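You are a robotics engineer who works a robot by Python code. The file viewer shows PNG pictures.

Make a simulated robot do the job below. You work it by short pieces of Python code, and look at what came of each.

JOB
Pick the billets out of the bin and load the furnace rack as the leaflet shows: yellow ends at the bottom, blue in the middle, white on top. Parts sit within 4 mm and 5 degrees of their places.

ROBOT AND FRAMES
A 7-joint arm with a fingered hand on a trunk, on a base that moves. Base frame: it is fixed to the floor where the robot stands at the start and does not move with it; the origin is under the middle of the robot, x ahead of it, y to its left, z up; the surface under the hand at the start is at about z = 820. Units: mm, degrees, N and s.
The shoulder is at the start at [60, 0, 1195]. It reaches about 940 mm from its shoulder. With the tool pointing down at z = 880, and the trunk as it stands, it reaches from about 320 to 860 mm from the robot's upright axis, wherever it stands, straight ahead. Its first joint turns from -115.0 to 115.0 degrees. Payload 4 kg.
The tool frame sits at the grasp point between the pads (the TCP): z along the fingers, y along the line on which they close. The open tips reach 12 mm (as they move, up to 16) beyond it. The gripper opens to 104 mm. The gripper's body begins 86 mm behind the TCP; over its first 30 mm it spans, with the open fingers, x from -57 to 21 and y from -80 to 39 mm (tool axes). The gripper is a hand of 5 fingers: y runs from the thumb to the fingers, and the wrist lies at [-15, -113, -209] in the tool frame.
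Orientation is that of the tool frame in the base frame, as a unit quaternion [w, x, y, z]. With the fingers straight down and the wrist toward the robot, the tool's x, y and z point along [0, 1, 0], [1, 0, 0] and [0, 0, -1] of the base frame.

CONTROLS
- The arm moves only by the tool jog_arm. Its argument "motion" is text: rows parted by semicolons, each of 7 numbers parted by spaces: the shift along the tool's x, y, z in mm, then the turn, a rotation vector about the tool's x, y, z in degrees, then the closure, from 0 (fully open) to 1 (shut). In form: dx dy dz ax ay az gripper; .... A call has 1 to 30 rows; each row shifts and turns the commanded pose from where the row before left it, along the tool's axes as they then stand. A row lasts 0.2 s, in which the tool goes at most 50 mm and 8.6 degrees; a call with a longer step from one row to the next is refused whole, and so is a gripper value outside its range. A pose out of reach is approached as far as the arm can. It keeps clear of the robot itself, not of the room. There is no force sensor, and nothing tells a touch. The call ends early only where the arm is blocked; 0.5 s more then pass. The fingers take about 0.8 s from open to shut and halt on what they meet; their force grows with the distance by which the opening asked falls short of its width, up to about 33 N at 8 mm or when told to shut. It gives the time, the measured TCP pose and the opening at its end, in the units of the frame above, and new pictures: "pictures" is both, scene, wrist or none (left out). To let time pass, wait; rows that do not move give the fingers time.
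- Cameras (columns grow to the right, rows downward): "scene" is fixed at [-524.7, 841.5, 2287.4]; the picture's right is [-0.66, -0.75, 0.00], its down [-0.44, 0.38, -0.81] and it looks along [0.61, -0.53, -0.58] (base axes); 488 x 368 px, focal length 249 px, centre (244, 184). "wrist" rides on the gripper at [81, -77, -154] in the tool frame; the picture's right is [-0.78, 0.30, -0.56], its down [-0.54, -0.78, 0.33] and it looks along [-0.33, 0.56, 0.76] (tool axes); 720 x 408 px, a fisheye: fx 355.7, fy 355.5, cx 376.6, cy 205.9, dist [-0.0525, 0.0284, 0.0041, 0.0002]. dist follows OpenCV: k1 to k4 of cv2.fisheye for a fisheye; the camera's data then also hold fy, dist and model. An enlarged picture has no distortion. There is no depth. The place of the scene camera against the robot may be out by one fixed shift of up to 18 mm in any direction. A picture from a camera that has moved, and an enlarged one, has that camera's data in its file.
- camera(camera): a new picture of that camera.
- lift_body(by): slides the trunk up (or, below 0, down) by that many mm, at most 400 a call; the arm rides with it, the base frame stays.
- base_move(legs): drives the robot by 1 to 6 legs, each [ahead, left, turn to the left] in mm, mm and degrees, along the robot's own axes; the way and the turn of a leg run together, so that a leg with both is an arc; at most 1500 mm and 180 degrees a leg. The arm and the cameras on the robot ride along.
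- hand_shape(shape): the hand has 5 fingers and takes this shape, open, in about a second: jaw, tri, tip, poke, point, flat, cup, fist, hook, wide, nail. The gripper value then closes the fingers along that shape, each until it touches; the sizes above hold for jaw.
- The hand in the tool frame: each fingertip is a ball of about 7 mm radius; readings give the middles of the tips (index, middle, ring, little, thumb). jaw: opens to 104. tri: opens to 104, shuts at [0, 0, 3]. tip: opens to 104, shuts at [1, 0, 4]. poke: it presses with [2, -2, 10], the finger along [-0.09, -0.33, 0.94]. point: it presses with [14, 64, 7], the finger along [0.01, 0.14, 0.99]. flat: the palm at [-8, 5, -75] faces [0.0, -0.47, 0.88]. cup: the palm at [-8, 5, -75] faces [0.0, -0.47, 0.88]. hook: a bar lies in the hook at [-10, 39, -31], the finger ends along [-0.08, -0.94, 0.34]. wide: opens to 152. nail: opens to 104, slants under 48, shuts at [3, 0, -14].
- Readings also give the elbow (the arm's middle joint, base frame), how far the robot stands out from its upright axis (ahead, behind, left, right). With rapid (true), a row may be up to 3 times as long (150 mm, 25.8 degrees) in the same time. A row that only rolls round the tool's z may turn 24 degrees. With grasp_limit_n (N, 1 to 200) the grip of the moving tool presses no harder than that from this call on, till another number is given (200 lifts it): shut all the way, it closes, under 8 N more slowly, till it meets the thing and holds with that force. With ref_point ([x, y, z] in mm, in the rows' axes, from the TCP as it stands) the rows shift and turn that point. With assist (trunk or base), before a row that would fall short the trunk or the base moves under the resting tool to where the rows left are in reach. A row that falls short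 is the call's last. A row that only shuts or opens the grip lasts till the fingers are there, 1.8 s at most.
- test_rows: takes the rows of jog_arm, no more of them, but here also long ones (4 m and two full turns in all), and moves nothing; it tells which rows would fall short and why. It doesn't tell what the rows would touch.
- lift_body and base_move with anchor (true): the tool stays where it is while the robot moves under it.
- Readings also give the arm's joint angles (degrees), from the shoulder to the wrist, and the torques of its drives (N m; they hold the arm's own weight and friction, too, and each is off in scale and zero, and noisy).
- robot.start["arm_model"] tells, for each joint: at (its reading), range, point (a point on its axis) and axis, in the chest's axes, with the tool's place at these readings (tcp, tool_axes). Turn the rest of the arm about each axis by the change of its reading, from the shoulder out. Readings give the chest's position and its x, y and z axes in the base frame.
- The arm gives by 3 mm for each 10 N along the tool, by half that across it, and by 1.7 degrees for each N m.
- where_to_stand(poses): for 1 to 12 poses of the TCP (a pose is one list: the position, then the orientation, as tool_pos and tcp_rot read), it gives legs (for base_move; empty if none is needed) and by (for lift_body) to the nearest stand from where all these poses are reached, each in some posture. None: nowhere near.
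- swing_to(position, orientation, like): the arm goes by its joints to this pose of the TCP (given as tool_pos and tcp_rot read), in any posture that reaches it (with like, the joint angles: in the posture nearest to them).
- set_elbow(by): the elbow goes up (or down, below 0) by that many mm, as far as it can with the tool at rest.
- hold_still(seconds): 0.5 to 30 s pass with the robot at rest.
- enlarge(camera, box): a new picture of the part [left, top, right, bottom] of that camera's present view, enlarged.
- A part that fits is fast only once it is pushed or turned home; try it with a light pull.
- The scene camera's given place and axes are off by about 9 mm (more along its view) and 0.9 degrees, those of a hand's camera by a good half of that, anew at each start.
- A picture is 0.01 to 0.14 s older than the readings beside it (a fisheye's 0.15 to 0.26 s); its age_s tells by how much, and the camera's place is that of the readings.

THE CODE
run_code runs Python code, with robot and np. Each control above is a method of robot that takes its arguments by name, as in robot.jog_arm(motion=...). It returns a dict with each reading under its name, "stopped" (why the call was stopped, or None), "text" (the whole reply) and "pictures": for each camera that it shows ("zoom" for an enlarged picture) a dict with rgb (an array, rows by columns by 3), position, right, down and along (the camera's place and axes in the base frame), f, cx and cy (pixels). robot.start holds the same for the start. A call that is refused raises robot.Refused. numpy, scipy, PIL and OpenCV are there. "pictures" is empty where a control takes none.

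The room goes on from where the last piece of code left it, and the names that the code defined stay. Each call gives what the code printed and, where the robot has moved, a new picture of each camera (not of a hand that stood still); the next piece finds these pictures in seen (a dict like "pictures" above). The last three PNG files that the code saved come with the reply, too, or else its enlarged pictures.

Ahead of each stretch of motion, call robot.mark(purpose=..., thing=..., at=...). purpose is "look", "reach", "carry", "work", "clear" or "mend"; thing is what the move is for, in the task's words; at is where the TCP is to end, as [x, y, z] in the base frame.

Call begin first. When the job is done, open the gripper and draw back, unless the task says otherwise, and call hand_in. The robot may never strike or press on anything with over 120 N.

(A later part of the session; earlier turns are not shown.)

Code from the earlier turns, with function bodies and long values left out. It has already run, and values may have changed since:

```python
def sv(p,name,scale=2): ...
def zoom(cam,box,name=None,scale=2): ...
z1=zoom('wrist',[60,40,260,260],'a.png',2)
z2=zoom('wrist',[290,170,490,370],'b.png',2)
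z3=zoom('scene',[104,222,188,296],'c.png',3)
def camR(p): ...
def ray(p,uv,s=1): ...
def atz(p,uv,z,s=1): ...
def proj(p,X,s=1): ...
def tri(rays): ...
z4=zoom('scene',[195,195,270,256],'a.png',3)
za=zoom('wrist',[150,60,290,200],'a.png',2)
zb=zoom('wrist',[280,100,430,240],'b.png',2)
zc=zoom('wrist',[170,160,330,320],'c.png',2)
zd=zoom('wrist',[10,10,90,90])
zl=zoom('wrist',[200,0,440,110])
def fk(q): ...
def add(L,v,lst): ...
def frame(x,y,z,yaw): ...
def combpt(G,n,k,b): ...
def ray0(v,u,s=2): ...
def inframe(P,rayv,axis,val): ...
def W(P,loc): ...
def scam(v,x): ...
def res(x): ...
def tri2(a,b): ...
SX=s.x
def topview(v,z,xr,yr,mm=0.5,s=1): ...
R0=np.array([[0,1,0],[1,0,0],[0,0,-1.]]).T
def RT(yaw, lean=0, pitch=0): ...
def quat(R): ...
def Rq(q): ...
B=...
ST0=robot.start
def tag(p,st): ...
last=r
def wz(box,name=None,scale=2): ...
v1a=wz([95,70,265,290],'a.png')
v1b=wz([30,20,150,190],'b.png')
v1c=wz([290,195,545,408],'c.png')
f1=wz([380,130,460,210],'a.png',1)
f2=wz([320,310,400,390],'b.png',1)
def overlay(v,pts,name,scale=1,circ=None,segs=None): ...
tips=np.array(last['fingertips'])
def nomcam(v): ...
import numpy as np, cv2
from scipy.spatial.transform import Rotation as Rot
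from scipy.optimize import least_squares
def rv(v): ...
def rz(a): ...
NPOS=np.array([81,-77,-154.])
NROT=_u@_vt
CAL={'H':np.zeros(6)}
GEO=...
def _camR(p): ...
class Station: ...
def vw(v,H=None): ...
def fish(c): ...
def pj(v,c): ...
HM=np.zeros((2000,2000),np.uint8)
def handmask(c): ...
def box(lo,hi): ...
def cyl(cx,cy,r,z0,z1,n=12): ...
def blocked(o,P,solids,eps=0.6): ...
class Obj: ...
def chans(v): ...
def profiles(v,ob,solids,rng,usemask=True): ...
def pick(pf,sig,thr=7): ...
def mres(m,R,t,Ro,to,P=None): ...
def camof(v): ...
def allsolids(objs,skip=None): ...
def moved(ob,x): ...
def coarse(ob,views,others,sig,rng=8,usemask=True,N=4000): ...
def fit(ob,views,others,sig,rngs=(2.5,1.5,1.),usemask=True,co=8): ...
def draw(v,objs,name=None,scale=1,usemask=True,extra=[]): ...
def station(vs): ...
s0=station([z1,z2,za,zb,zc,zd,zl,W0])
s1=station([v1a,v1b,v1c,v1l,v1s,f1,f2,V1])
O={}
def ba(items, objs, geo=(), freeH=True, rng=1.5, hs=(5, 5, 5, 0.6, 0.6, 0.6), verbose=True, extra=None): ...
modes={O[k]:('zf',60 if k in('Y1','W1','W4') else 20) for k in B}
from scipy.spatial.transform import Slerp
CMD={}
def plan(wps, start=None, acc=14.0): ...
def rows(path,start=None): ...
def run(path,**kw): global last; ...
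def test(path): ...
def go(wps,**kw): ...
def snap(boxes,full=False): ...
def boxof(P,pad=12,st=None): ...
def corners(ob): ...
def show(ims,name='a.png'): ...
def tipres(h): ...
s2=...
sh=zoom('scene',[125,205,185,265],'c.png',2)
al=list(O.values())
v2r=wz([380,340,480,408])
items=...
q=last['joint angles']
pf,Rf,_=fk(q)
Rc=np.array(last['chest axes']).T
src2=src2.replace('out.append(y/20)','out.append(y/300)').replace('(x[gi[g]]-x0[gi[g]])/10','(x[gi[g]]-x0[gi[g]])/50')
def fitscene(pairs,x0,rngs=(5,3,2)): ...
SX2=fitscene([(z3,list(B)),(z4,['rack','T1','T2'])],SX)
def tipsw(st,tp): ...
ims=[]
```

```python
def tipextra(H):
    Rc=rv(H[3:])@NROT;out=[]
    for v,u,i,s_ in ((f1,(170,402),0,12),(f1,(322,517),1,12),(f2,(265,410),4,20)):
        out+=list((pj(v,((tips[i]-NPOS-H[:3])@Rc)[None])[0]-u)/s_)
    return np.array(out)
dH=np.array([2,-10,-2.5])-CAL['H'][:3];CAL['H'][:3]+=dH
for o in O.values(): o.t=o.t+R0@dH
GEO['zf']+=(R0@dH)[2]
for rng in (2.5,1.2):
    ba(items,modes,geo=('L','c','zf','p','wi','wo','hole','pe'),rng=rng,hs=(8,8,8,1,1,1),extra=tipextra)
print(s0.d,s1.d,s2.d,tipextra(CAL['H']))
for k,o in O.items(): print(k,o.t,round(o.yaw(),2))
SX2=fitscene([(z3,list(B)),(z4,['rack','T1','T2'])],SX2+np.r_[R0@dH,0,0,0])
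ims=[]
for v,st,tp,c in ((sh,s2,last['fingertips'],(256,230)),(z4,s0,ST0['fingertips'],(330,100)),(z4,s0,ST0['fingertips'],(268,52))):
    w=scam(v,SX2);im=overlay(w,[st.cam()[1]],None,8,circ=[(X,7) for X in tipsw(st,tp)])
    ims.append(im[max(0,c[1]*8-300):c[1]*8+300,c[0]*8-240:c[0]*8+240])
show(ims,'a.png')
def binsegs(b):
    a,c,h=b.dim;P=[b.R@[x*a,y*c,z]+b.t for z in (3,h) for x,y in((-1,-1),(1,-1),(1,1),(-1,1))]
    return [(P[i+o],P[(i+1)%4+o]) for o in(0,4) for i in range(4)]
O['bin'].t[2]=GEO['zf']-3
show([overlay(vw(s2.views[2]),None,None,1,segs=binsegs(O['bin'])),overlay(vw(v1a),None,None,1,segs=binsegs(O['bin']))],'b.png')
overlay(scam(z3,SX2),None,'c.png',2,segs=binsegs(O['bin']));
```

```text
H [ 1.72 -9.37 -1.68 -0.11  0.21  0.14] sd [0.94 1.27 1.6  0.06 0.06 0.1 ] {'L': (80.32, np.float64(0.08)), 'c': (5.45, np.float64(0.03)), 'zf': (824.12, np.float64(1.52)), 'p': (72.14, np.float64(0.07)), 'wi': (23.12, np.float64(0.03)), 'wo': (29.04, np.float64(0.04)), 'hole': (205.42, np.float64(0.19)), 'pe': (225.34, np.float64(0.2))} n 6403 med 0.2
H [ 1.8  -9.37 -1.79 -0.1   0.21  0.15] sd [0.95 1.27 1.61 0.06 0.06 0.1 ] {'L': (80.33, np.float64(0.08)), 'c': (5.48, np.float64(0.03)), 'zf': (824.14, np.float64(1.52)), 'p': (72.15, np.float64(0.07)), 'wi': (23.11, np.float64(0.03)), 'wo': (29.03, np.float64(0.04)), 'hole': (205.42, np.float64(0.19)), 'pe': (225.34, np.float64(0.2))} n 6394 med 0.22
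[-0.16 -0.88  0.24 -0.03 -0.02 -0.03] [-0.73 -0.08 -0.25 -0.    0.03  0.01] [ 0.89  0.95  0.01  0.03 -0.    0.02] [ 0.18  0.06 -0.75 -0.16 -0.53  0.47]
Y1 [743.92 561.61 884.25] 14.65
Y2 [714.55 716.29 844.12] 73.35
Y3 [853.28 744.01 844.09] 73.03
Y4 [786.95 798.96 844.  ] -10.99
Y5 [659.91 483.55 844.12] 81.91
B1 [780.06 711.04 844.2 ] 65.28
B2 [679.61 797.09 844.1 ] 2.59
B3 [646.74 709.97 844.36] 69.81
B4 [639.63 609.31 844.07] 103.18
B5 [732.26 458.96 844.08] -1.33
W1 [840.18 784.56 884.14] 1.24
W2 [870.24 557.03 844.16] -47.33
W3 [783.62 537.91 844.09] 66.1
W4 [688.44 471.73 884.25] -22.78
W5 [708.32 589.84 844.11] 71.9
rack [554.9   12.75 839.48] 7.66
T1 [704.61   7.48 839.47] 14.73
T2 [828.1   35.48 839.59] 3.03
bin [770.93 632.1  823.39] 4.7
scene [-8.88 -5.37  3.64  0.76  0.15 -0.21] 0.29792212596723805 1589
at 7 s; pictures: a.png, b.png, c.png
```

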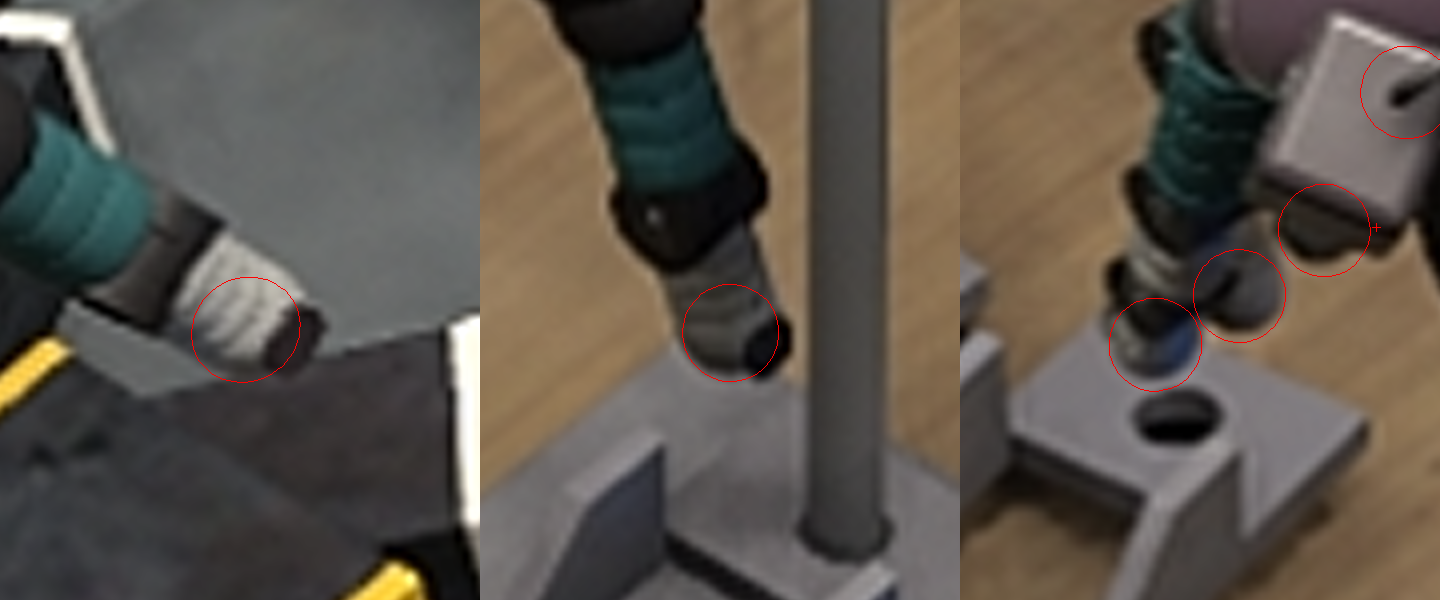

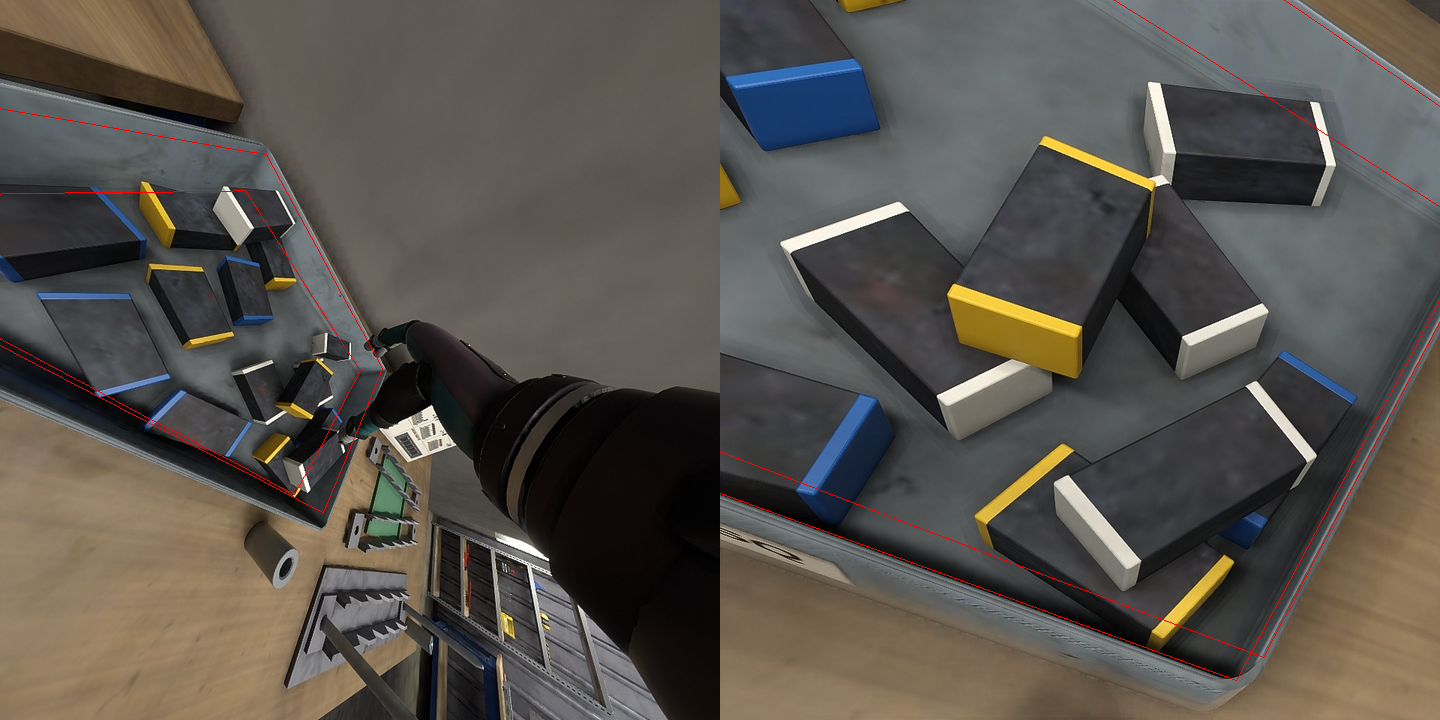

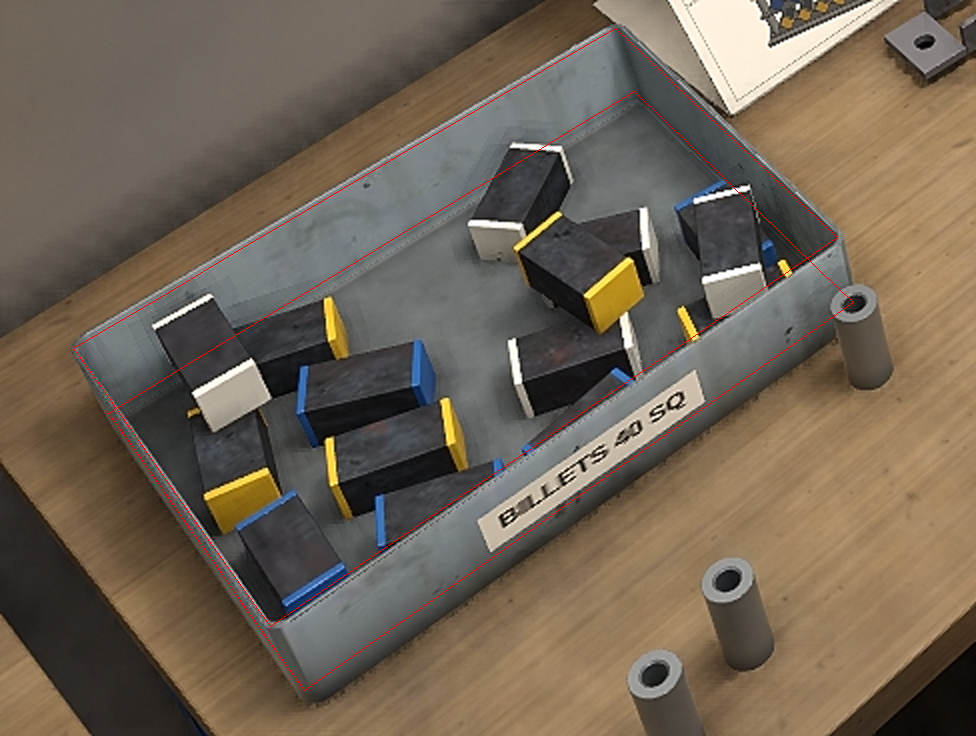

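```python
z3c=scam(z3,SX2);w2=vw(s2.views[2])
obs=[(vw(v1a),2,(1160,0),0,1,0),(vw(v1a),2,(1440,197),0,1,0),(vw(v1b),2,(860,0),0,1,0),(vw(v1b),2,(1440,405),0,1,0),
(vw(v1a),2,(1440,655),1,-1,0),(vw(v1a),2,(1100,1305),1,-1,0),(vw(v1a),2,(0,995),0,-1,3),(vw(v1a),2,(1000,1355),0,-1,3),(vw(v1b),2,(0,1165),0,-1,3),
(w2,1,(0,82),1,1,0),(w2,1,(255,140),1,1,0),(w2,1,(275,158),0,1,0),
(z3c,3,(130,497),0,1,0),(z3c,3,(900,45),0,1,0),(z3c,3,(120,540),1,1,0),(z3c,3,(390,925),1,1,0),(z3c,3,(440,925),0,-1,3),(z3c,3,(1255,365),0,-1,3),(z3c,3,(945,45),1,-1,0),(z3c,3,(1262,340),1,-1,0)]
def res(x):
    out=[]
    for v,s_,u,ax,sg,ins in obs:
        P=rz(x[2]).T@(atz(v,u,x[5],s_)-[x[0],x[1],0]);out.append(P[ax]*sg-(x[3+ax]-ins))
    return np.array(out)
s=least_squares(res,[771,632,4.7,153,211,900],loss='soft_l1');print(s.x,s.fun.round(1))
x=s.x;O['bin'].R=rz(x[2]);O['bin'].t=np.array([x[0],x[1],821.]);O['bin'].dim=(x[3]-3,x[4]-3,x[5]-821)
print('floor line',[rz(x[2]).T@(atz(vw(v1a),u,GEO['zf'],2)-O['bin'].t) for u in((730,0),(1440,450))])
# index and thumb joints from the wrist picture (joint caps), assumed near the finger's plane
def tool_at_x(v,u,x):
    w=vw(v);o,d=ray(w,u);R,t=v['st'].tool();o=R.T@(o-t);d=R.T@d;return o+d*(x-o[0])/d[0]
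print('index DIP',tool_at_x(f1,(200,305),16.5),'PIP',tool_at_x(f1,(367,228),19),'thumb IP',tool_at_x(f2,(338,243),10))
hv=wz([380,100,640,330]);hv['st']=s2;sv(hv,'a.png',1.5)
```

```text
[758.26 631.68   4.61 154.66 209.57 910.22] [-0.2 -1.2 -0.3 -1.3 -0.7 -0.6 -0.1 -0.6 -0.4 -0.6  0.6  1.7  0.9  0.7 -0.1  0.1  1.   0.3  0.2  1.7]
floor line [array([151.58,  20.09,   3.14]), array([ 150.6 , -187.41,    3.14])]
index DIP [ 16.5   52.95 -14.68] PIP [ 19.    42.41 -40.72] thumb IP [ 10.   -53.08 -20.09]
at 7 s; pictures: a.png
```

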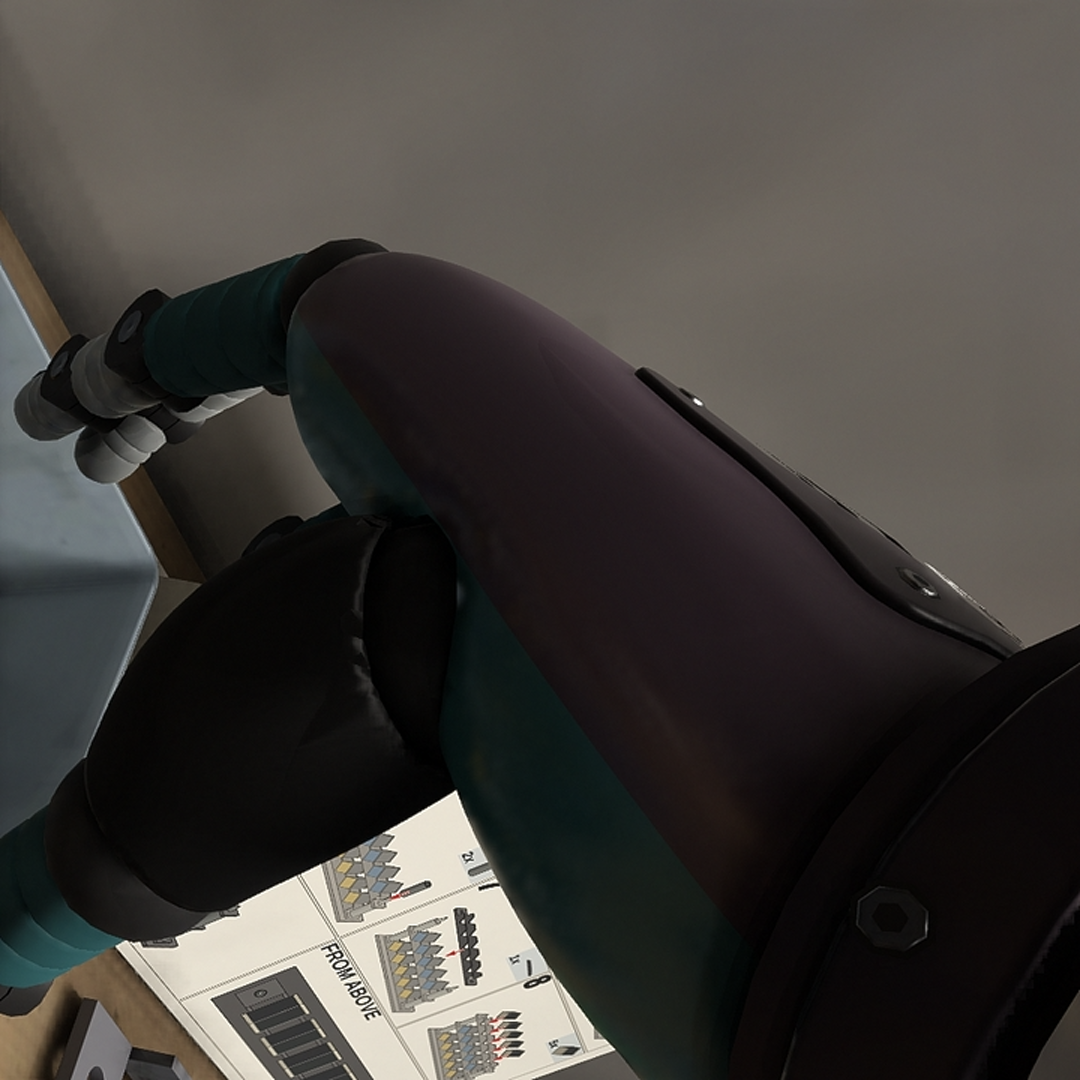

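```python
src4=r'''
def hand_spheres(g):
    yt=59.3-52.3*g;out=[];names=[]
    def chain(nm,pts):
        for (a,ra),(b,rb) in zip(pts[:-1],pts[1:]):
            a=np.array(a,float);b=np.array(b,float)
            for t in np.linspace(0,1,max(2,int(np.linalg.norm(b-a)/5)+1)): out.append(np.r_[a+(b-a)*t,ra+(rb-ra)*t]);names.append(nm)
    chain('index',[((9,yt,3),7.5),((9,yt-6+18*g,-15),8.5),((11,43-10*g,-41),9.5),((12,25,-84),12)])
    chain('middle',[((-9,yt,4),7.5),((-9,yt+6+10*g,-14),8.5),((-9,yt+1+15*g,-42),9.5),((-9,27,-88),12)])
    chain('ring',[((-25,-7,-52),7.5),((-26,2,-34),8.5),((-27,28,-42),9.5),((-28,26,-88),12)])
    chain('little',[((-37,-9,-57),7.5),((-39,1,-42),8.5),((-44,22,-52),9.5),((-47,22,-92),11)])
    chain('thumb',[((0,-yt-.5,1.5),8),((0,-yt+6-14*g,-20),10),((2,-44+18*g,-52),14),((2,-42,-90),21)])
    for x in (4,-18,-40):
        chain('palm',[((x,16,-96),17),((x*0.7-4,-20,-104),19),((x*0.6-6,-55,-125),25)])
    chain('wrist',[((-15,-62,-141),38),((-15,-113,-209),48)])
    chain('cam',[((86,-92,-164),24),((20,-85,-168),8)])
    return np.array(out),names
def sdist(P,solid):
    N,d=solid;e=P@N.T-d;m=e.max(1)
    if len(d)==6: return np.where(m>0,np.linalg.norm(np.maximum(e,0),axis=1),m)
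    return m
def held_spheres(ob,Rh,th):
    if ob.kind=='billet':
        L=[(x,y,z,2) for x in np.linspace(-38,38,11) for y in(-18,0,18) for z in(-18,0,18)]
    elif ob.kind=='sleeve': L=[(0,0,z,15) for z in np.linspace(-GEO['sh']+15,-15,6)]
    else: L=[(x,y,z,3) for x in(-26,26) for y in np.linspace(-222,222,75) for z in (-7,)]
    L=np.array(L,float);return np.c_[L[:,:3]@Rh.T+th,L[:,3]]
def clearance(path,objs,held=None,skip=(),top=5,fine=3):
    res={};sol={o.name or k:o.solids() for k,o in objs.items() if k not in skip and (held is None or o is not held[0])}
    sol['table']=[box([300,-450,700],[1100,900,821])]
    full=[]
    for a,b in zip([path[0]]+path[:-1],path):
        for t in np.linspace(0,1,fine+1)[1:]:
            full.append((a['p']+(b['p']-a['p'])*t,Rot.from_matrix([a['R'],b['R']]).mean([1-t+1e-9,t]).as_matrix(),a['g']+(b['g']-a['g'])*t))
    for i,(p,R,g) in enumerate(full):
        S,nm=hand_spheres(min(g,held[3]) if held else g)
        if held: Hs=held_spheres(*held[:3]);S=np.vstack([S,Hs]);nm=nm+['held']*len(Hs)
        P=S[:,:3]@R.T+p
        for k,ss in sol.items():
            d=np.min([sdist(P,s) for s in ss],0)-S[:,3]
            for part,mask in (('hand',np.array(nm)!='held'),('held',np.array(nm)=='held')):
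                if mask.any():
                    j=np.where(mask)[0][d[mask].argmin()]
                    if (k,part) not in res or d[j]<res[k,part][0]: res[k,part]=(round(float(d[j]),1),k,nm[j],i//fine)
    return sorted(res.values())[:top]
def grasp_pose(ob,lean,flip=False,dz=11,dx=0,dy=0,pitch=0,dyaw=0):
    yaw=ob.yaw()+(180 if flip else 0);R=RT(yaw+dyaw,lean,pitch)
    # fingertip line (3 mm beyond the TCP) passes dz above the billet's middle
    return ob.t+[0,0,dz]+rz(yaw)@[dy,dx,0]-R@[0,0,3],R
def inhand(ob,R,t): return R.T@ob.R,R.T@(ob.t-t)
'''
open('lib.py','a').write(src4);exec(src4)
GEO.update(L=80.2,p=72.,wi=23.05,wo=29.,hole=205.,pe=225.,rh=8.,rp=7.)
z3c=scam(z3,SX2)
for k,u in (('Sa',(1281,455)),('Sb',(1092,870)),('Sc',(983,1010))): O[k]=Obj('sleeve',np.eye(3),atz(z3c,u,895,3),name=k)
O['Sd']=Obj('sleeve',np.eye(3),atz(vw(z2),(1214,1172),895,2),name='Sd')
print([O[k].t for k in('Sa','Sb','Sc','Sd')])
y=O['Y1'];pg,Rg=grasp_pose(y,22,dz=8)
path=plan([dict(p=pg+[0,0,45],R=Rg,g=0,v=30,b=20),dict(p=pg,v=14)])
print(clearance(path,O));print(pg)
robot.mark(purpose='reach',thing='yellow billet',at=pg.round().tolist())
run(path)
s3=snap([boxof(corners(y),45)])
o=y.copy();print(fit(o,s3.views,[q for q in O.values() if q is not y],[2,2,2,0,0,1],co=5))
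print(last['fingertips'],inhand(o,*s3.tool())[1])
draw(s3.views[0],O.values(),'a.png',1.5);
```

```text
[array([581.12, 432.83, 895.  ]), array([446.26, 600.74, 895.  ]), array([418.79, 663.77, 895.  ]), array([ 547.66, -302.49,  895.  ])]
[(4.0, 'Y1', 'index', 6), (18.8, 'W3', 'index', 6), (22.5, 'W5', 'thumb', 6), (31.6, 'Y5', 'thumb', 6), (32.2, 'W2', 'middle', 6)]
[743.64 562.69 895.03]
t 9.1 rows 7 pos [741.9, 560.7, 895.8] err [-1.7 -2.   0.8] [-0.3  0.  -0.3] w 101.9 q [-60.7, 62.9, -40.8, 99.4, -49.7, -0.1, 75.3]
{'n': 39, 'tot': 43, 'inl': 39, 'med': 0.08, 'dt': array([-0.7,  0.1, -0.3]), 'dr': array([-0. , -0. ,  0.2])}
[[9.2, 56.6, 3.3], [-8.0, 58.1, 4.0], [-24.7, -6.8, -54.6], [-36.4, -8.5, -60.6], [0.0, -58.8, 2.6]] [ 4.51  1.47 10.1 ]
at 9 s; pictures: scene, wrist, a.png
```

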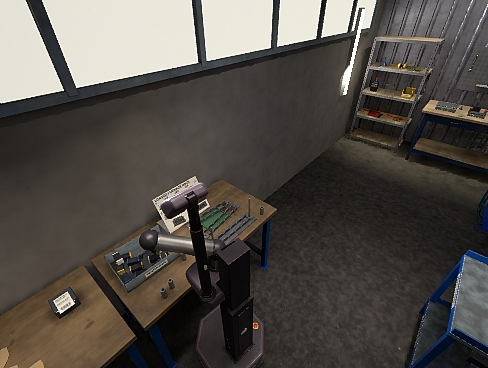

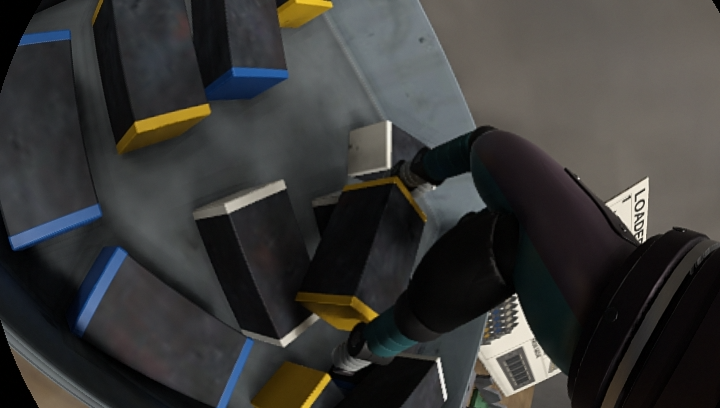

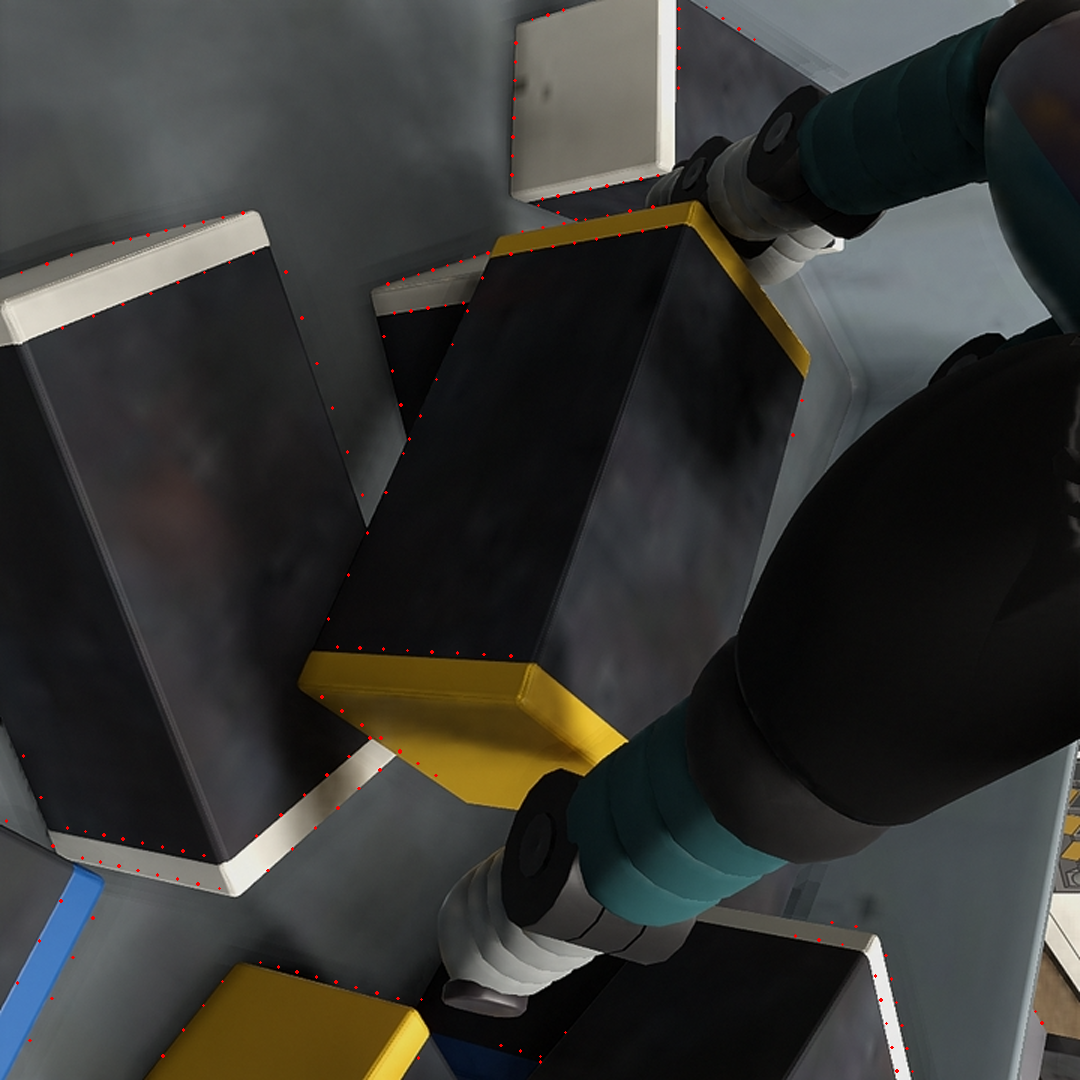

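```python
CMD['p']=CMD['p']+[-1.3,-0.8,0];CMD['R']=rv([-0.25,0,-0.25])@CMD['R']
def grip(g,**kw):
    global last
    last=robot.jog_arm(motion='0 0 0 0 0 0 %.3f'%g,**kw);CMD['g']=g
    print('grip t',last['time_s'],'w',last['width'],last['stopped'],last['fingertips'],last['tool_pos'])
tq0=last['joint torques']
grip(1)
s4=snap([boxof(corners(y),45)])
o=y.copy();print(fit(o,s4.views,[q for q in O.values() if q is not y],[2,2,2,1,1,1],co=5))
print(inhand(o,*s4.tool()))
draw(s4.views[0],[o],'a.png',1.5);
```

```text
grip t 11.0 w 70.2 None [[8.9, 45.1, 4.2], [-9.6, 44.7, 3.8], [-25.2, -6.0, -61.9], [-35.5, -7.0, -67.4], [-0.4, -43.5, 2.5]] [741.9, 561.1, 895.7]
{'n': 38, 'tot': 42, 'inl': 38, 'med': 0.08, 'dt': array([-0.3,  0.2,  0.1]), 'dr': array([-0.1,  0.1,  0.1])}
(array([[ 0.01,  0.93, -0.38],
       [ 1.  , -0.01, -0.  ],
       [-0.  , -0.38, -0.93]]), array([3.9 , 1.91, 9.7 ]))
at 11 s; pictures: scene, wrist, a.png
```

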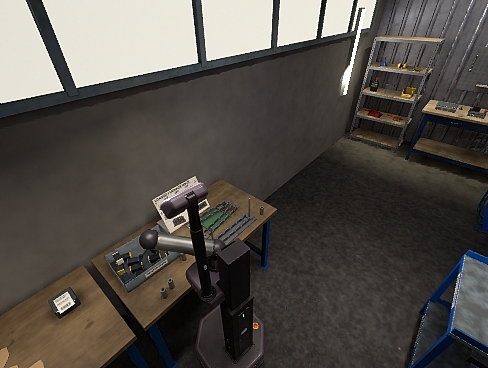

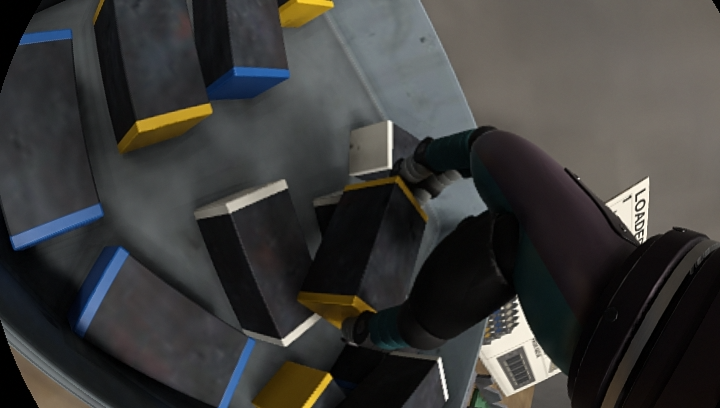

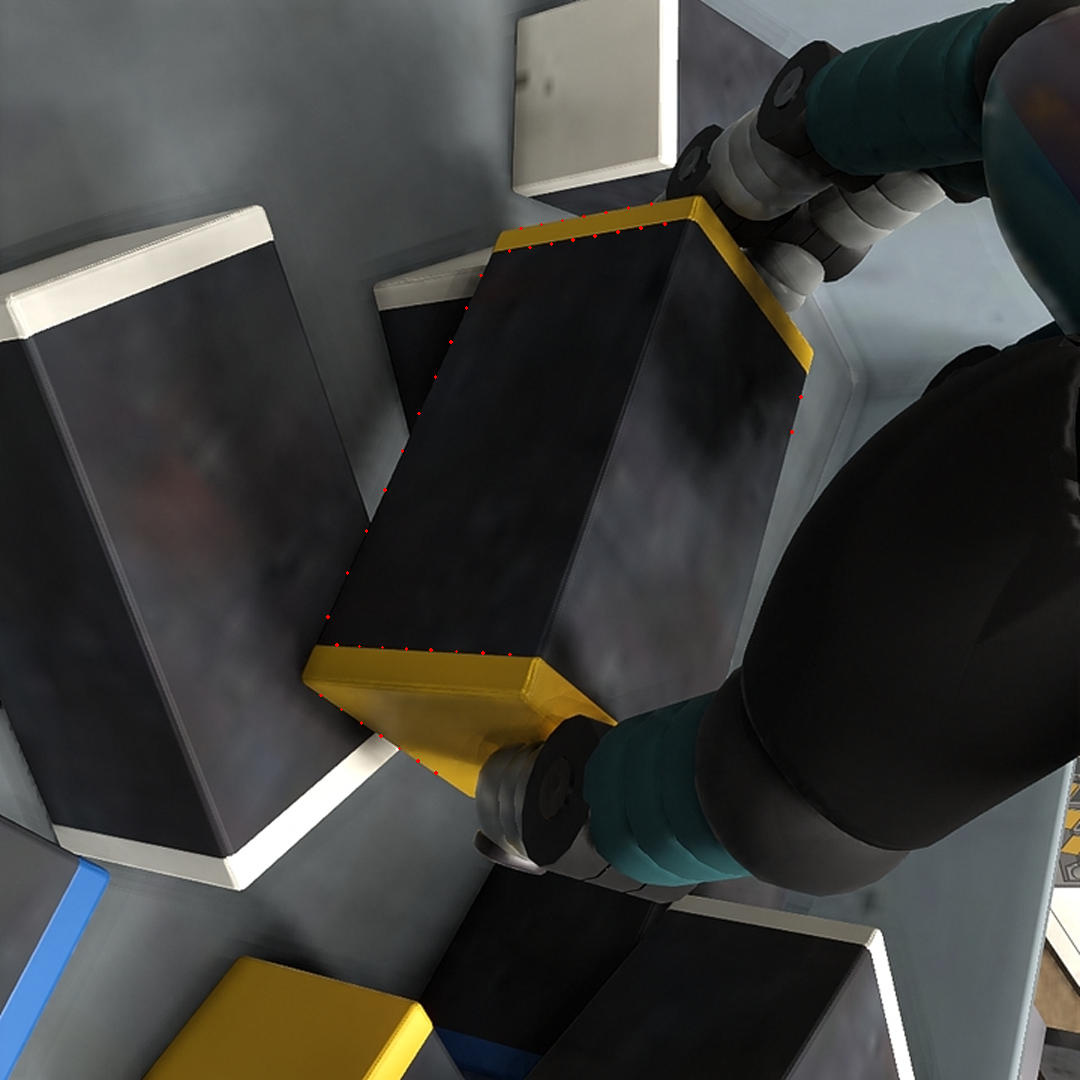

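```python
y.R,y.t=o.R,o.t
Rh,th=inhand(y,*s4.tool())
def slot(n,layer=0):
    rk=O['rack'] if layer==0 else O[['T1','T2'][layer-1]]
    return rk.R@np.array([0,(2-n)*72.,28.3])+rk.t,rk.R
def place_pose(n,layer,Rh,th,turn,up=0):
    # turn: -45 or +45, change of the hand's lean from a flat-lying billet
    c,Rr=slot(n,layer);best=None
    for k in range(4):
      for fl in (0,180):
        Rb=Rr@rz(fl)@rv([45+90*k,0,0]);R=Rb@Rh.T
        lean=np.degrees(np.arctan2(-(Rr.T@R)[1,2],-(Rr.T@R)[2,2]))
        if (Rr.T@R)[0,1]>0.5 and (best is None or abs(lean-turn)<best[0]): best=(abs(lean-turn),R,lean)
    R=best[1];return c-R@th+[0,0,up],R,best[2]
pp,Rp,ln=place_pose(0,0,Rh,th,-23);print(pp,ln)
robot.mark(purpose='carry',thing='yellow billet',at=pp.round().tolist())
p0=CMD['p'].copy()
go([dict(p=p0+[0,0,15],v=10,b=8),dict(p=p0+[-5,-5,75],v=30)])
print(last['fingertips'],np.array(last['joint torques'])-tq0)
def held_fit(ob,Rh,th,extra_boxes=(),sig=(2,2,2,3,3,3)):
    R=Rq(last['tcp_rot']);t=np.array(last['tool_pos']);ob.R=R@Rh;ob.t=t+R@th
    st=snap([boxof(corners(ob),25)]+list(extra_boxes));R,t=st.tool();ob.R=R@Rh;ob.t=t+R@th
    print('held',fit(ob,st.views[:1],O.values(),sig,co=5))
    a,b=inhand(ob,R,t);print(' in hand',b,'turn',Rot.from_matrix(a@Rh.T).as_rotvec(degrees=True))
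    return st,a,b
s5,Rh,th=held_fit(y,Rh,th)
draw(s5.views[0],[y],'a.png',1);
```

```text
[534.8  147.91 875.2 ] -22.94474753963872
t 13.0 rows 7 pos [737.6, 557.1, 970.6] err [0.3 0.2 0.6] [-0.2 -0.  -0.1] w 70.2 q [-54.7, 46.7, -32.4, 103.1, -55.0, 9.7, 68.2]
[[9.9, 44.0, 4.1], [-7.5, 45.0, 3.6], [-24.9, -3.7, -65.4], [-37.0, -6.3, -71.3], [0.5, -44.1, 3.5]] [ 0.72 -3.66 -0.19 -4.45 -0.58  0.39 -0.13]
held {'n': 44, 'tot': 44, 'inl': 44, 'med': 0.09, 'dt': array([-0.9,  0.7, -0.6]), 'dr': array([ 0.2, -0.1, -0.4])}
 in hand [4.97 1.23 9.91] turn [0.05 0.19 0.46]
at 13 s; pictures: scene, wrist, a.png
```

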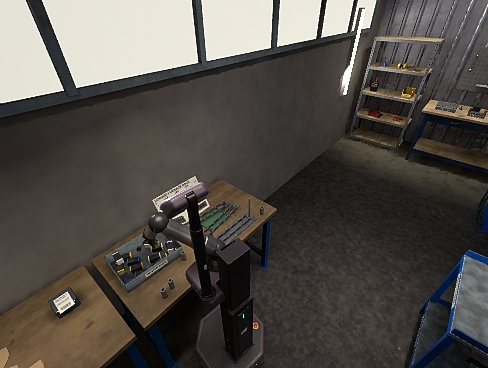

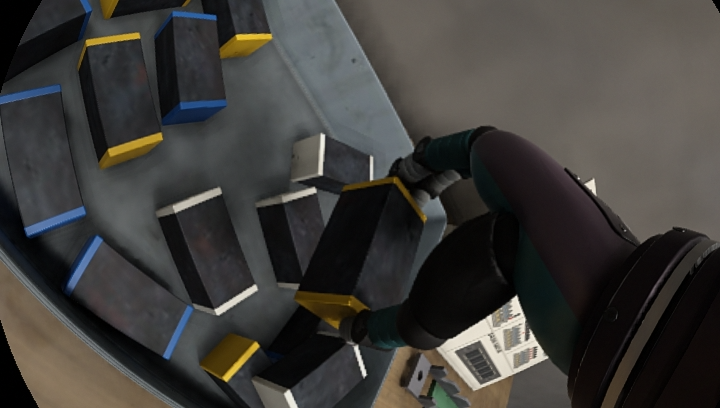

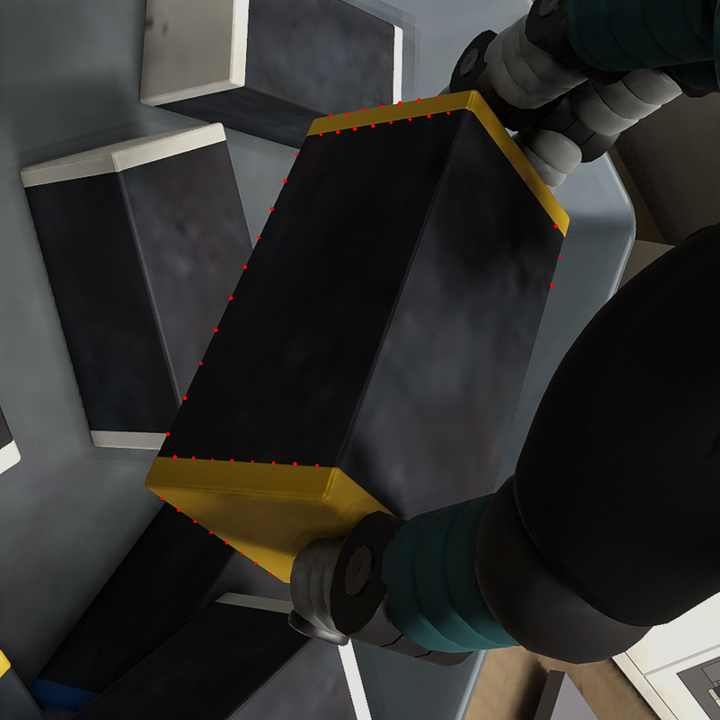

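```python
HM[:]=0
cv2.fillPoly(HM,[np.array([(386,160),(418,133),(480,118),(1000,-100),(1200,900),(560,900),(555,365),(515,310),(440,355),(385,375),(335,382),(326,345),(345,312),(390,298),(405,260),(438,226),(460,208),(405,204)])+600],1)
pp,Rp,ln=place_pose(0,0,Rh,th,-23)
def mid(Ra,Rb,t): return Slerp([0,1],Rot.from_matrix([Ra,Rb]))(t).as_matrix()
path=plan([dict(p=[690,400,1030],R=mid(CMD['R'],Rp,.45),b=80),dict(p=[610,170,1010],R=Rp,b=60),dict(p=pp+[0,0,50],v=30)])
print(clearance(path,O,held=(y,Rh,th,0.26)));print(test(path))
```

```text
[(18.5, 'rack', 'held', 11), (33.7, 'rack', 'thumb', 9), (44.9, 'T1', 'held', 13), (46.3, 'W4', 'held', 1), (50.8, 'T1', 'middle', 14)]
every row is in reach
fingertips at the last pose, as now bent (base frame): [[579.0, 163.0, 924.0], [582.0, 147.0, 917.0], [540.0, 98.0, 974.0], [540.0, 84.0, 975.0], [493.0, 141.0, 921.0]]
at 13 s; pictures: scene, wrist
```

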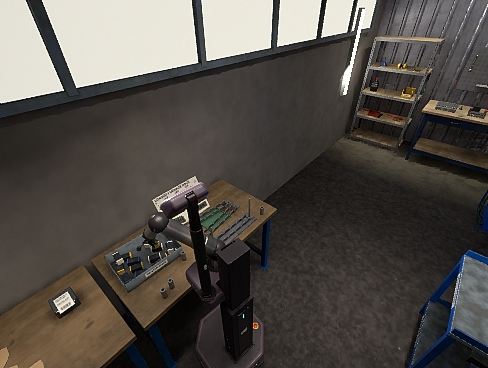

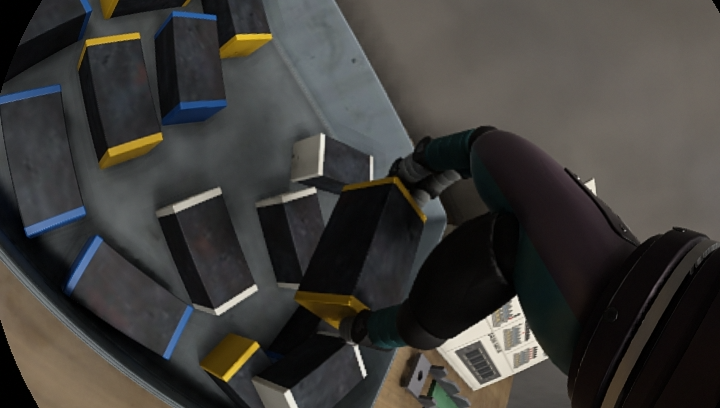

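```python
path=plan([dict(p=[690,390,1050],R=mid(CMD['R'],Rp,.45),b=80),dict(p=[600,140,1045],R=Rp,b=60),dict(p=pp+[0,0,50],v=30)])
print(clearance(path,O,held=(y,Rh,th,0.26)))
run(path)
rk=O['rack']
s6,Rh,th=held_fit(y,Rh,th,[boxof(np.array([[-30,230,-10],[30,230,-10],[-30,120,-10],[30,120,20]])@rk.R.T+rk.t),boxof(np.array([[-30,100,-10],[30,100,-10],[-30,-100,-10],[30,-100,20]])@rk.R.T+rk.t)])
o=rk.copy();print('rack',fit(o,s6.views,[q for q in O.values() if q is not rk],[2,2,2,.2,.2,.3],co=5))
show([draw(v,O.values()) for v in s6.views[:2]]);
```

```text
[(26.5, 'rack', 'held', 16), (37.9, 'rack', 'thumb', 10), (48.5, 'W4', 'held', 1), (49.6, 'T1', 'held', 15), (50.8, 'T1', 'middle', 16)]
t 17.9 rows 17 pos [537.5, 145.6, 923.1] err [ 1.9 -1.4 -1.9] [-0.1 -0.1  0.2] w 70.1 q [35.4, 51.5, -28.3, 110.2, -99.4, -66.1, 59.2]
held {'n': 50, 'tot': 52, 'inl': 50, 'med': 0.02, 'dt': array([ 0.6, -1.4, -2.3]), 'dr': array([-4.2, -1. ,  0. ])}
 in hand [ 2.71  1.65 11.49] turn [-0.32 -4.26 -0.15]
rack {'n': 163, 'tot': 168, 'inl': 157, 'med': 0.09, 'dt': array([ 0.7,  0.5, -0.5]), 'dr': array([-0.3,  0.2, -0.1])}
at 18 s; pictures: scene, wrist, a.png
```

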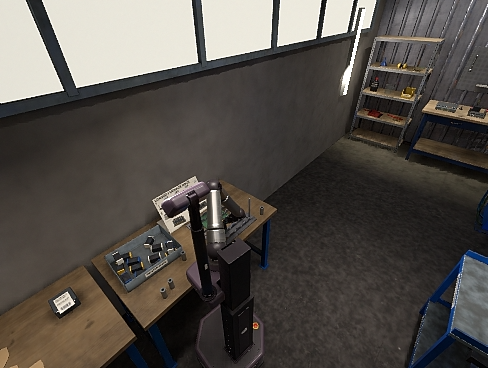

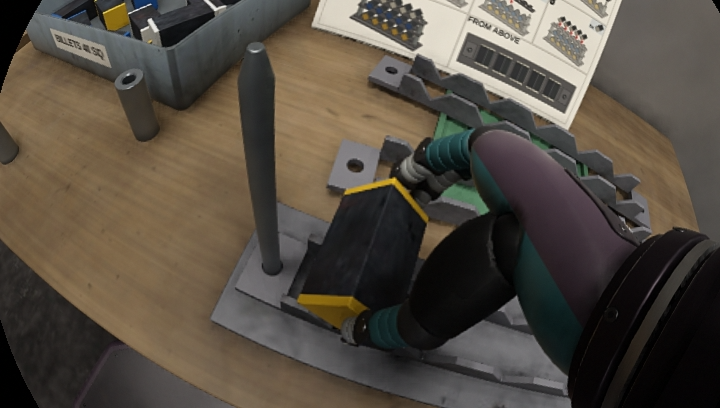

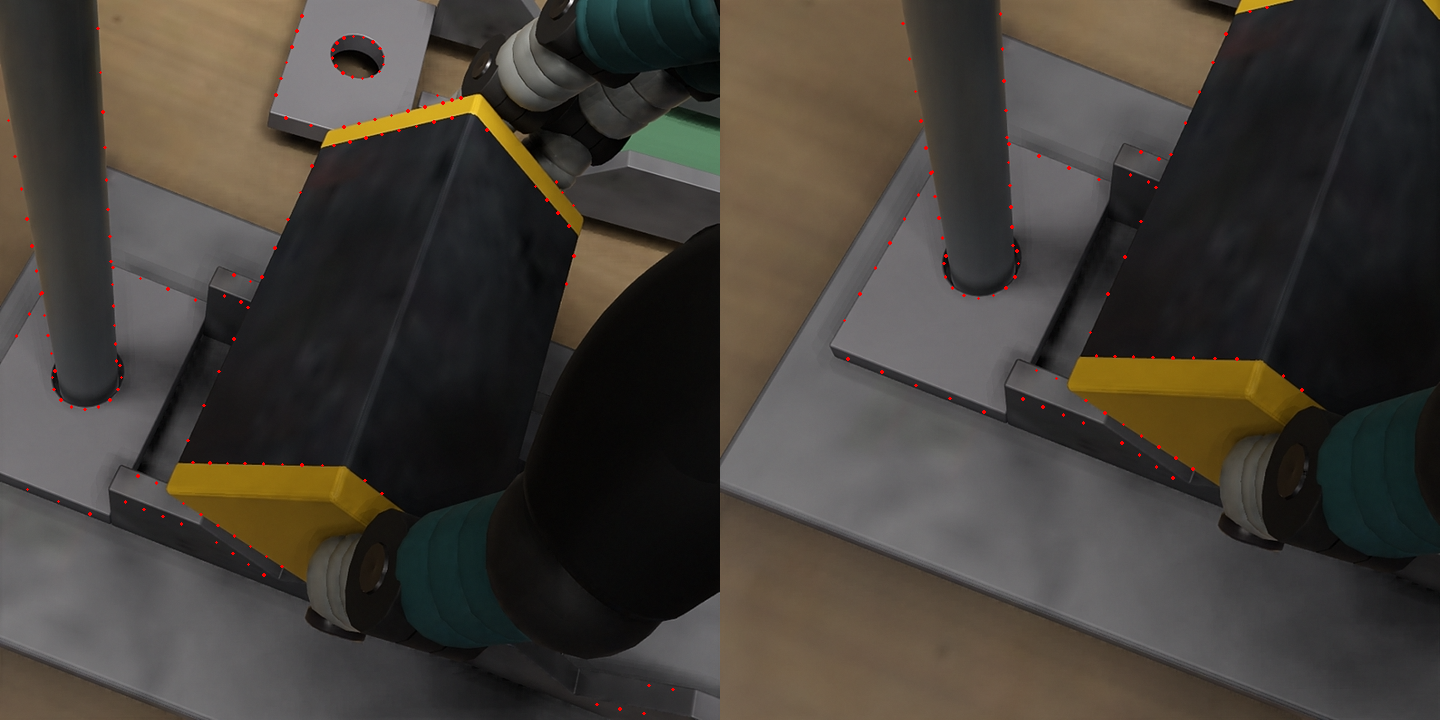

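```python
ex=[wz([320,45,500,200]),wz([480,100,660,230]),wz([100,55,170,150]),wz([300,0,620,135]),wz([225,30,290,130]),wz([420,300,570,408])]
for v in ex: v['st']=s6
s6.views+=ex
def corr(st,p,R):
    # commanded pose that brings the measured tool to (p,R)
    Ra,ta=st.tool();return CMD['p']+(p-ta),R@Ra.T@CMD['R']
def localize(st,obs,others=None,rng=(3,1.5,1)):
    # refine the station pose against known objects
    for r_ in rng:
        ms=[pick(p,r_*.7) for p in (profiles(v,ob,allsolids(O.values()),r_) for ob in obs for v in st.views) if p]
        if not ms: print('no features');return
        f=lambda d: np.r_[np.concatenate([mres(m,*st.cam(None,d),m['ob'].R,m['ob'].t) for m in ms]),d/np.array([1,1,1,.12,.12,.12])*0.6]
        s=least_squares(f,st.d,loss='cauchy',f_scale=.35);st.d=s.x
    print('loc',st.d,len(s.fun),np.median(np.abs(s.fun)).round(2))
localize(s6,[rk,O['T1'],O['T2']])
pp,Rp,ln=place_pose(0,0,Rh,th,-23,up=0.3);pc,Rc=corr(s6,pp,Rp);print(ln,pc)
path=plan([dict(p=pc+[0,0,18],R=Rc,v=20,b=8),dict(p=pc,v=7)])
print(clearance(path,O,held=(y,Rh,th,0.26)))
run(path)
s7,Rh,th=held_fit(y,Rh,th,[boxof(np.array([[-30,230,-10],[30,230,-10],[-30,120,-10],[30,120,20]])@rk.R.T+rk.t)])
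localize(s7,[rk,O['T1']]);R_,t_=s7.tool();y.R=R_@Rh;y.t=t_+R_@th
def seat(ob,n,layer=0):
    c,Rr=slot(n,layer);d=Rr.T@(ob.t-c);M=Rr.T@ob.R;ax=M[:,0]*np.sign(M[0,0])
    roll=(np.degrees(np.arctan2(M[2,1],M[1,1]))%90)-45
    print('seat',ob.name,'across/along/up',d.round(1),'roll %.1f yaw %.1f pitch %.1f'%(roll,np.degrees(ax[1]),np.degrees(ax[2])));return d
seat(y,0);draw(s7.views[0],O.values(),'a.png');
```

```text
loc [-1.04 -0.62  1.03  0.11 -0.03  0.06] 585 0.1
-27.015330455667694 [533.86 149.08 878.19]
[(-0.1, 'rack', 'held', 5), (6.4, 'rack', 'middle', 5), (20.6, 'table', 'held', 5), (39.3, 'T1', 'middle', 2), (41.6, 'table', 'middle', 5)]
t 19.8 rows 6 pos [535.1, 149.6, 878.6] err [1.2 0.5 0.4] [0.1 0.1 0.1] w 69.8 q [38.0, 60.2, -25.7, 105.5, -97.7, -67.4, 58.9]
held {'n': 49, 'tot': 52, 'inl': 49, 'med': 0.01, 'dt': array([-0.1, -0.4, -0.3]), 'dr': array([-0. , -0.7,  1.6])}
 in hand [ 2.17  1.5  11.6 ] turn [ 0.16 -0.14 -1.73]
loc [-0.31 -0.81  0.26  0.04 -0.01 -0.  ] 106 0.11
seat Y1 across/along/up [-0.3 -0.1  1.2] roll -0.0 yaw 1.5 pitch 0.4
at 20 s; pictures: scene, wrist, a.png
```

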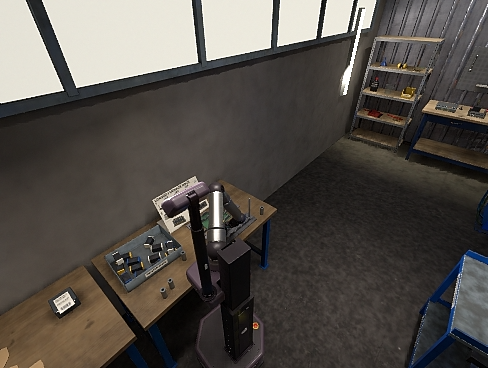

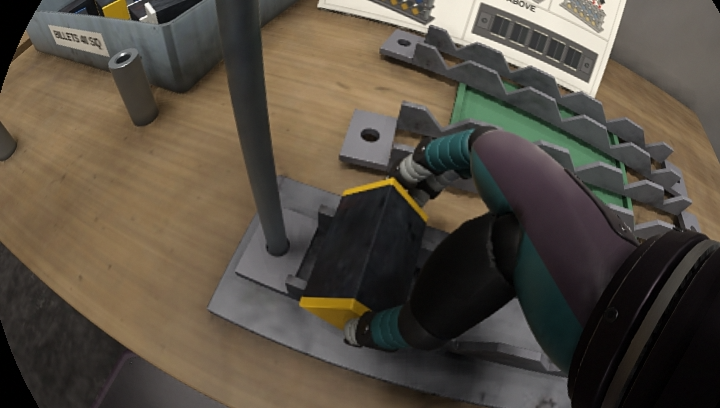

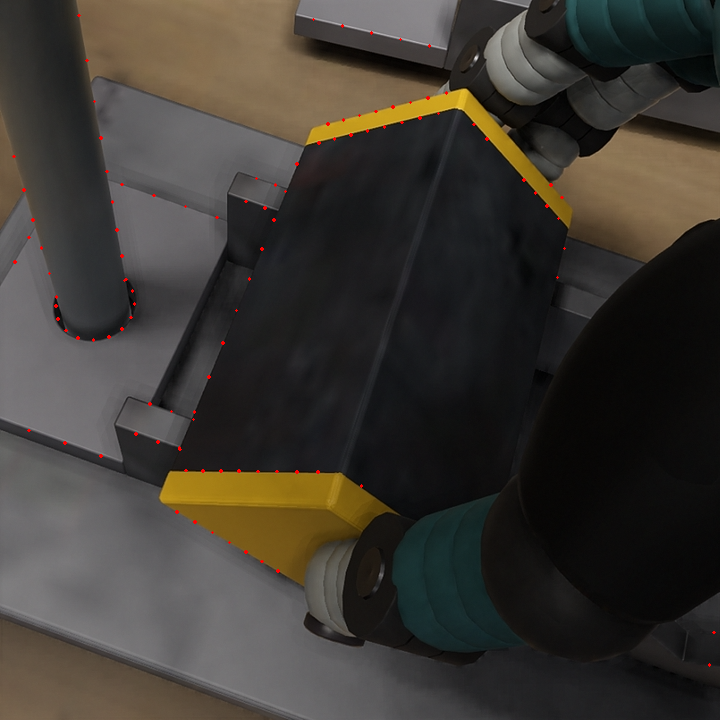

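```python
run([dict(p=CMD['p']+[0,0,-1.2],R=CMD['R'],g=1)])
robot.mark(purpose='clear',thing='yellow billet',at=(CMD['p']+[0,0,60]).round().tolist())
grip(0.03)
def check(ob,n,layer=0,extra=[]):
    rk=O['rack'] if layer==0 else O[['T1','T2'][layer-1]]
    a=(2-n)*72
    st=snap([boxof(corners(ob),25),boxof(np.array([[-30,a+90,-10],[30,a+90,20],[-30,a-70,-10],[30,a+30,20]])@rk.R.T+rk.t)]+extra)
    localize(st,[rk]+[o for o in PLACED if o is not ob and np.linalg.norm(o.t-ob.t)<160])
    print(fit(ob,st.views,O.values(),(2,2,2,2,2,2),co=4));seat(ob,n,layer);return st
PLACED=[]
s8=check(y,0);PLACED.append(y)
draw(s8.views[0],O.values(),'a.png');
```

```text
t 20.3 rows 1 pos [534.9, 149.3, 877.3] err [1.  0.2 0.3] [ 0.1 -0.   0.2] w 70.0 q [38.1, 60.3, -25.6, 105.4, -97.6, -67.4, 58.7]
grip t 25.5 w 93.5 None [[8.9, 56.8, 2.5], [-7.5, 58.6, 3.6], [-25.0, -7.7, -55.6], [-35.8, -9.0, -62.6], [0.4, -57.3, 1.9]] [535.0, 149.6, 877.1]
loc [ 0.2  -0.66  0.15  0.06  0.   -0.02] 100 0.12
{'n': 97, 'tot': 104, 'inl': 96, 'med': 0.01, 'dt': array([ 0.3,  0. , -0.9]), 'dr': array([-0.1,  0.4, -1.5])}
seat Y1 across/along/up [ 0.1 -0.1  0.4] roll -0.1 yaw 0.0 pitch 0.0
at 26 s; pictures: scene, wrist, a.png
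```

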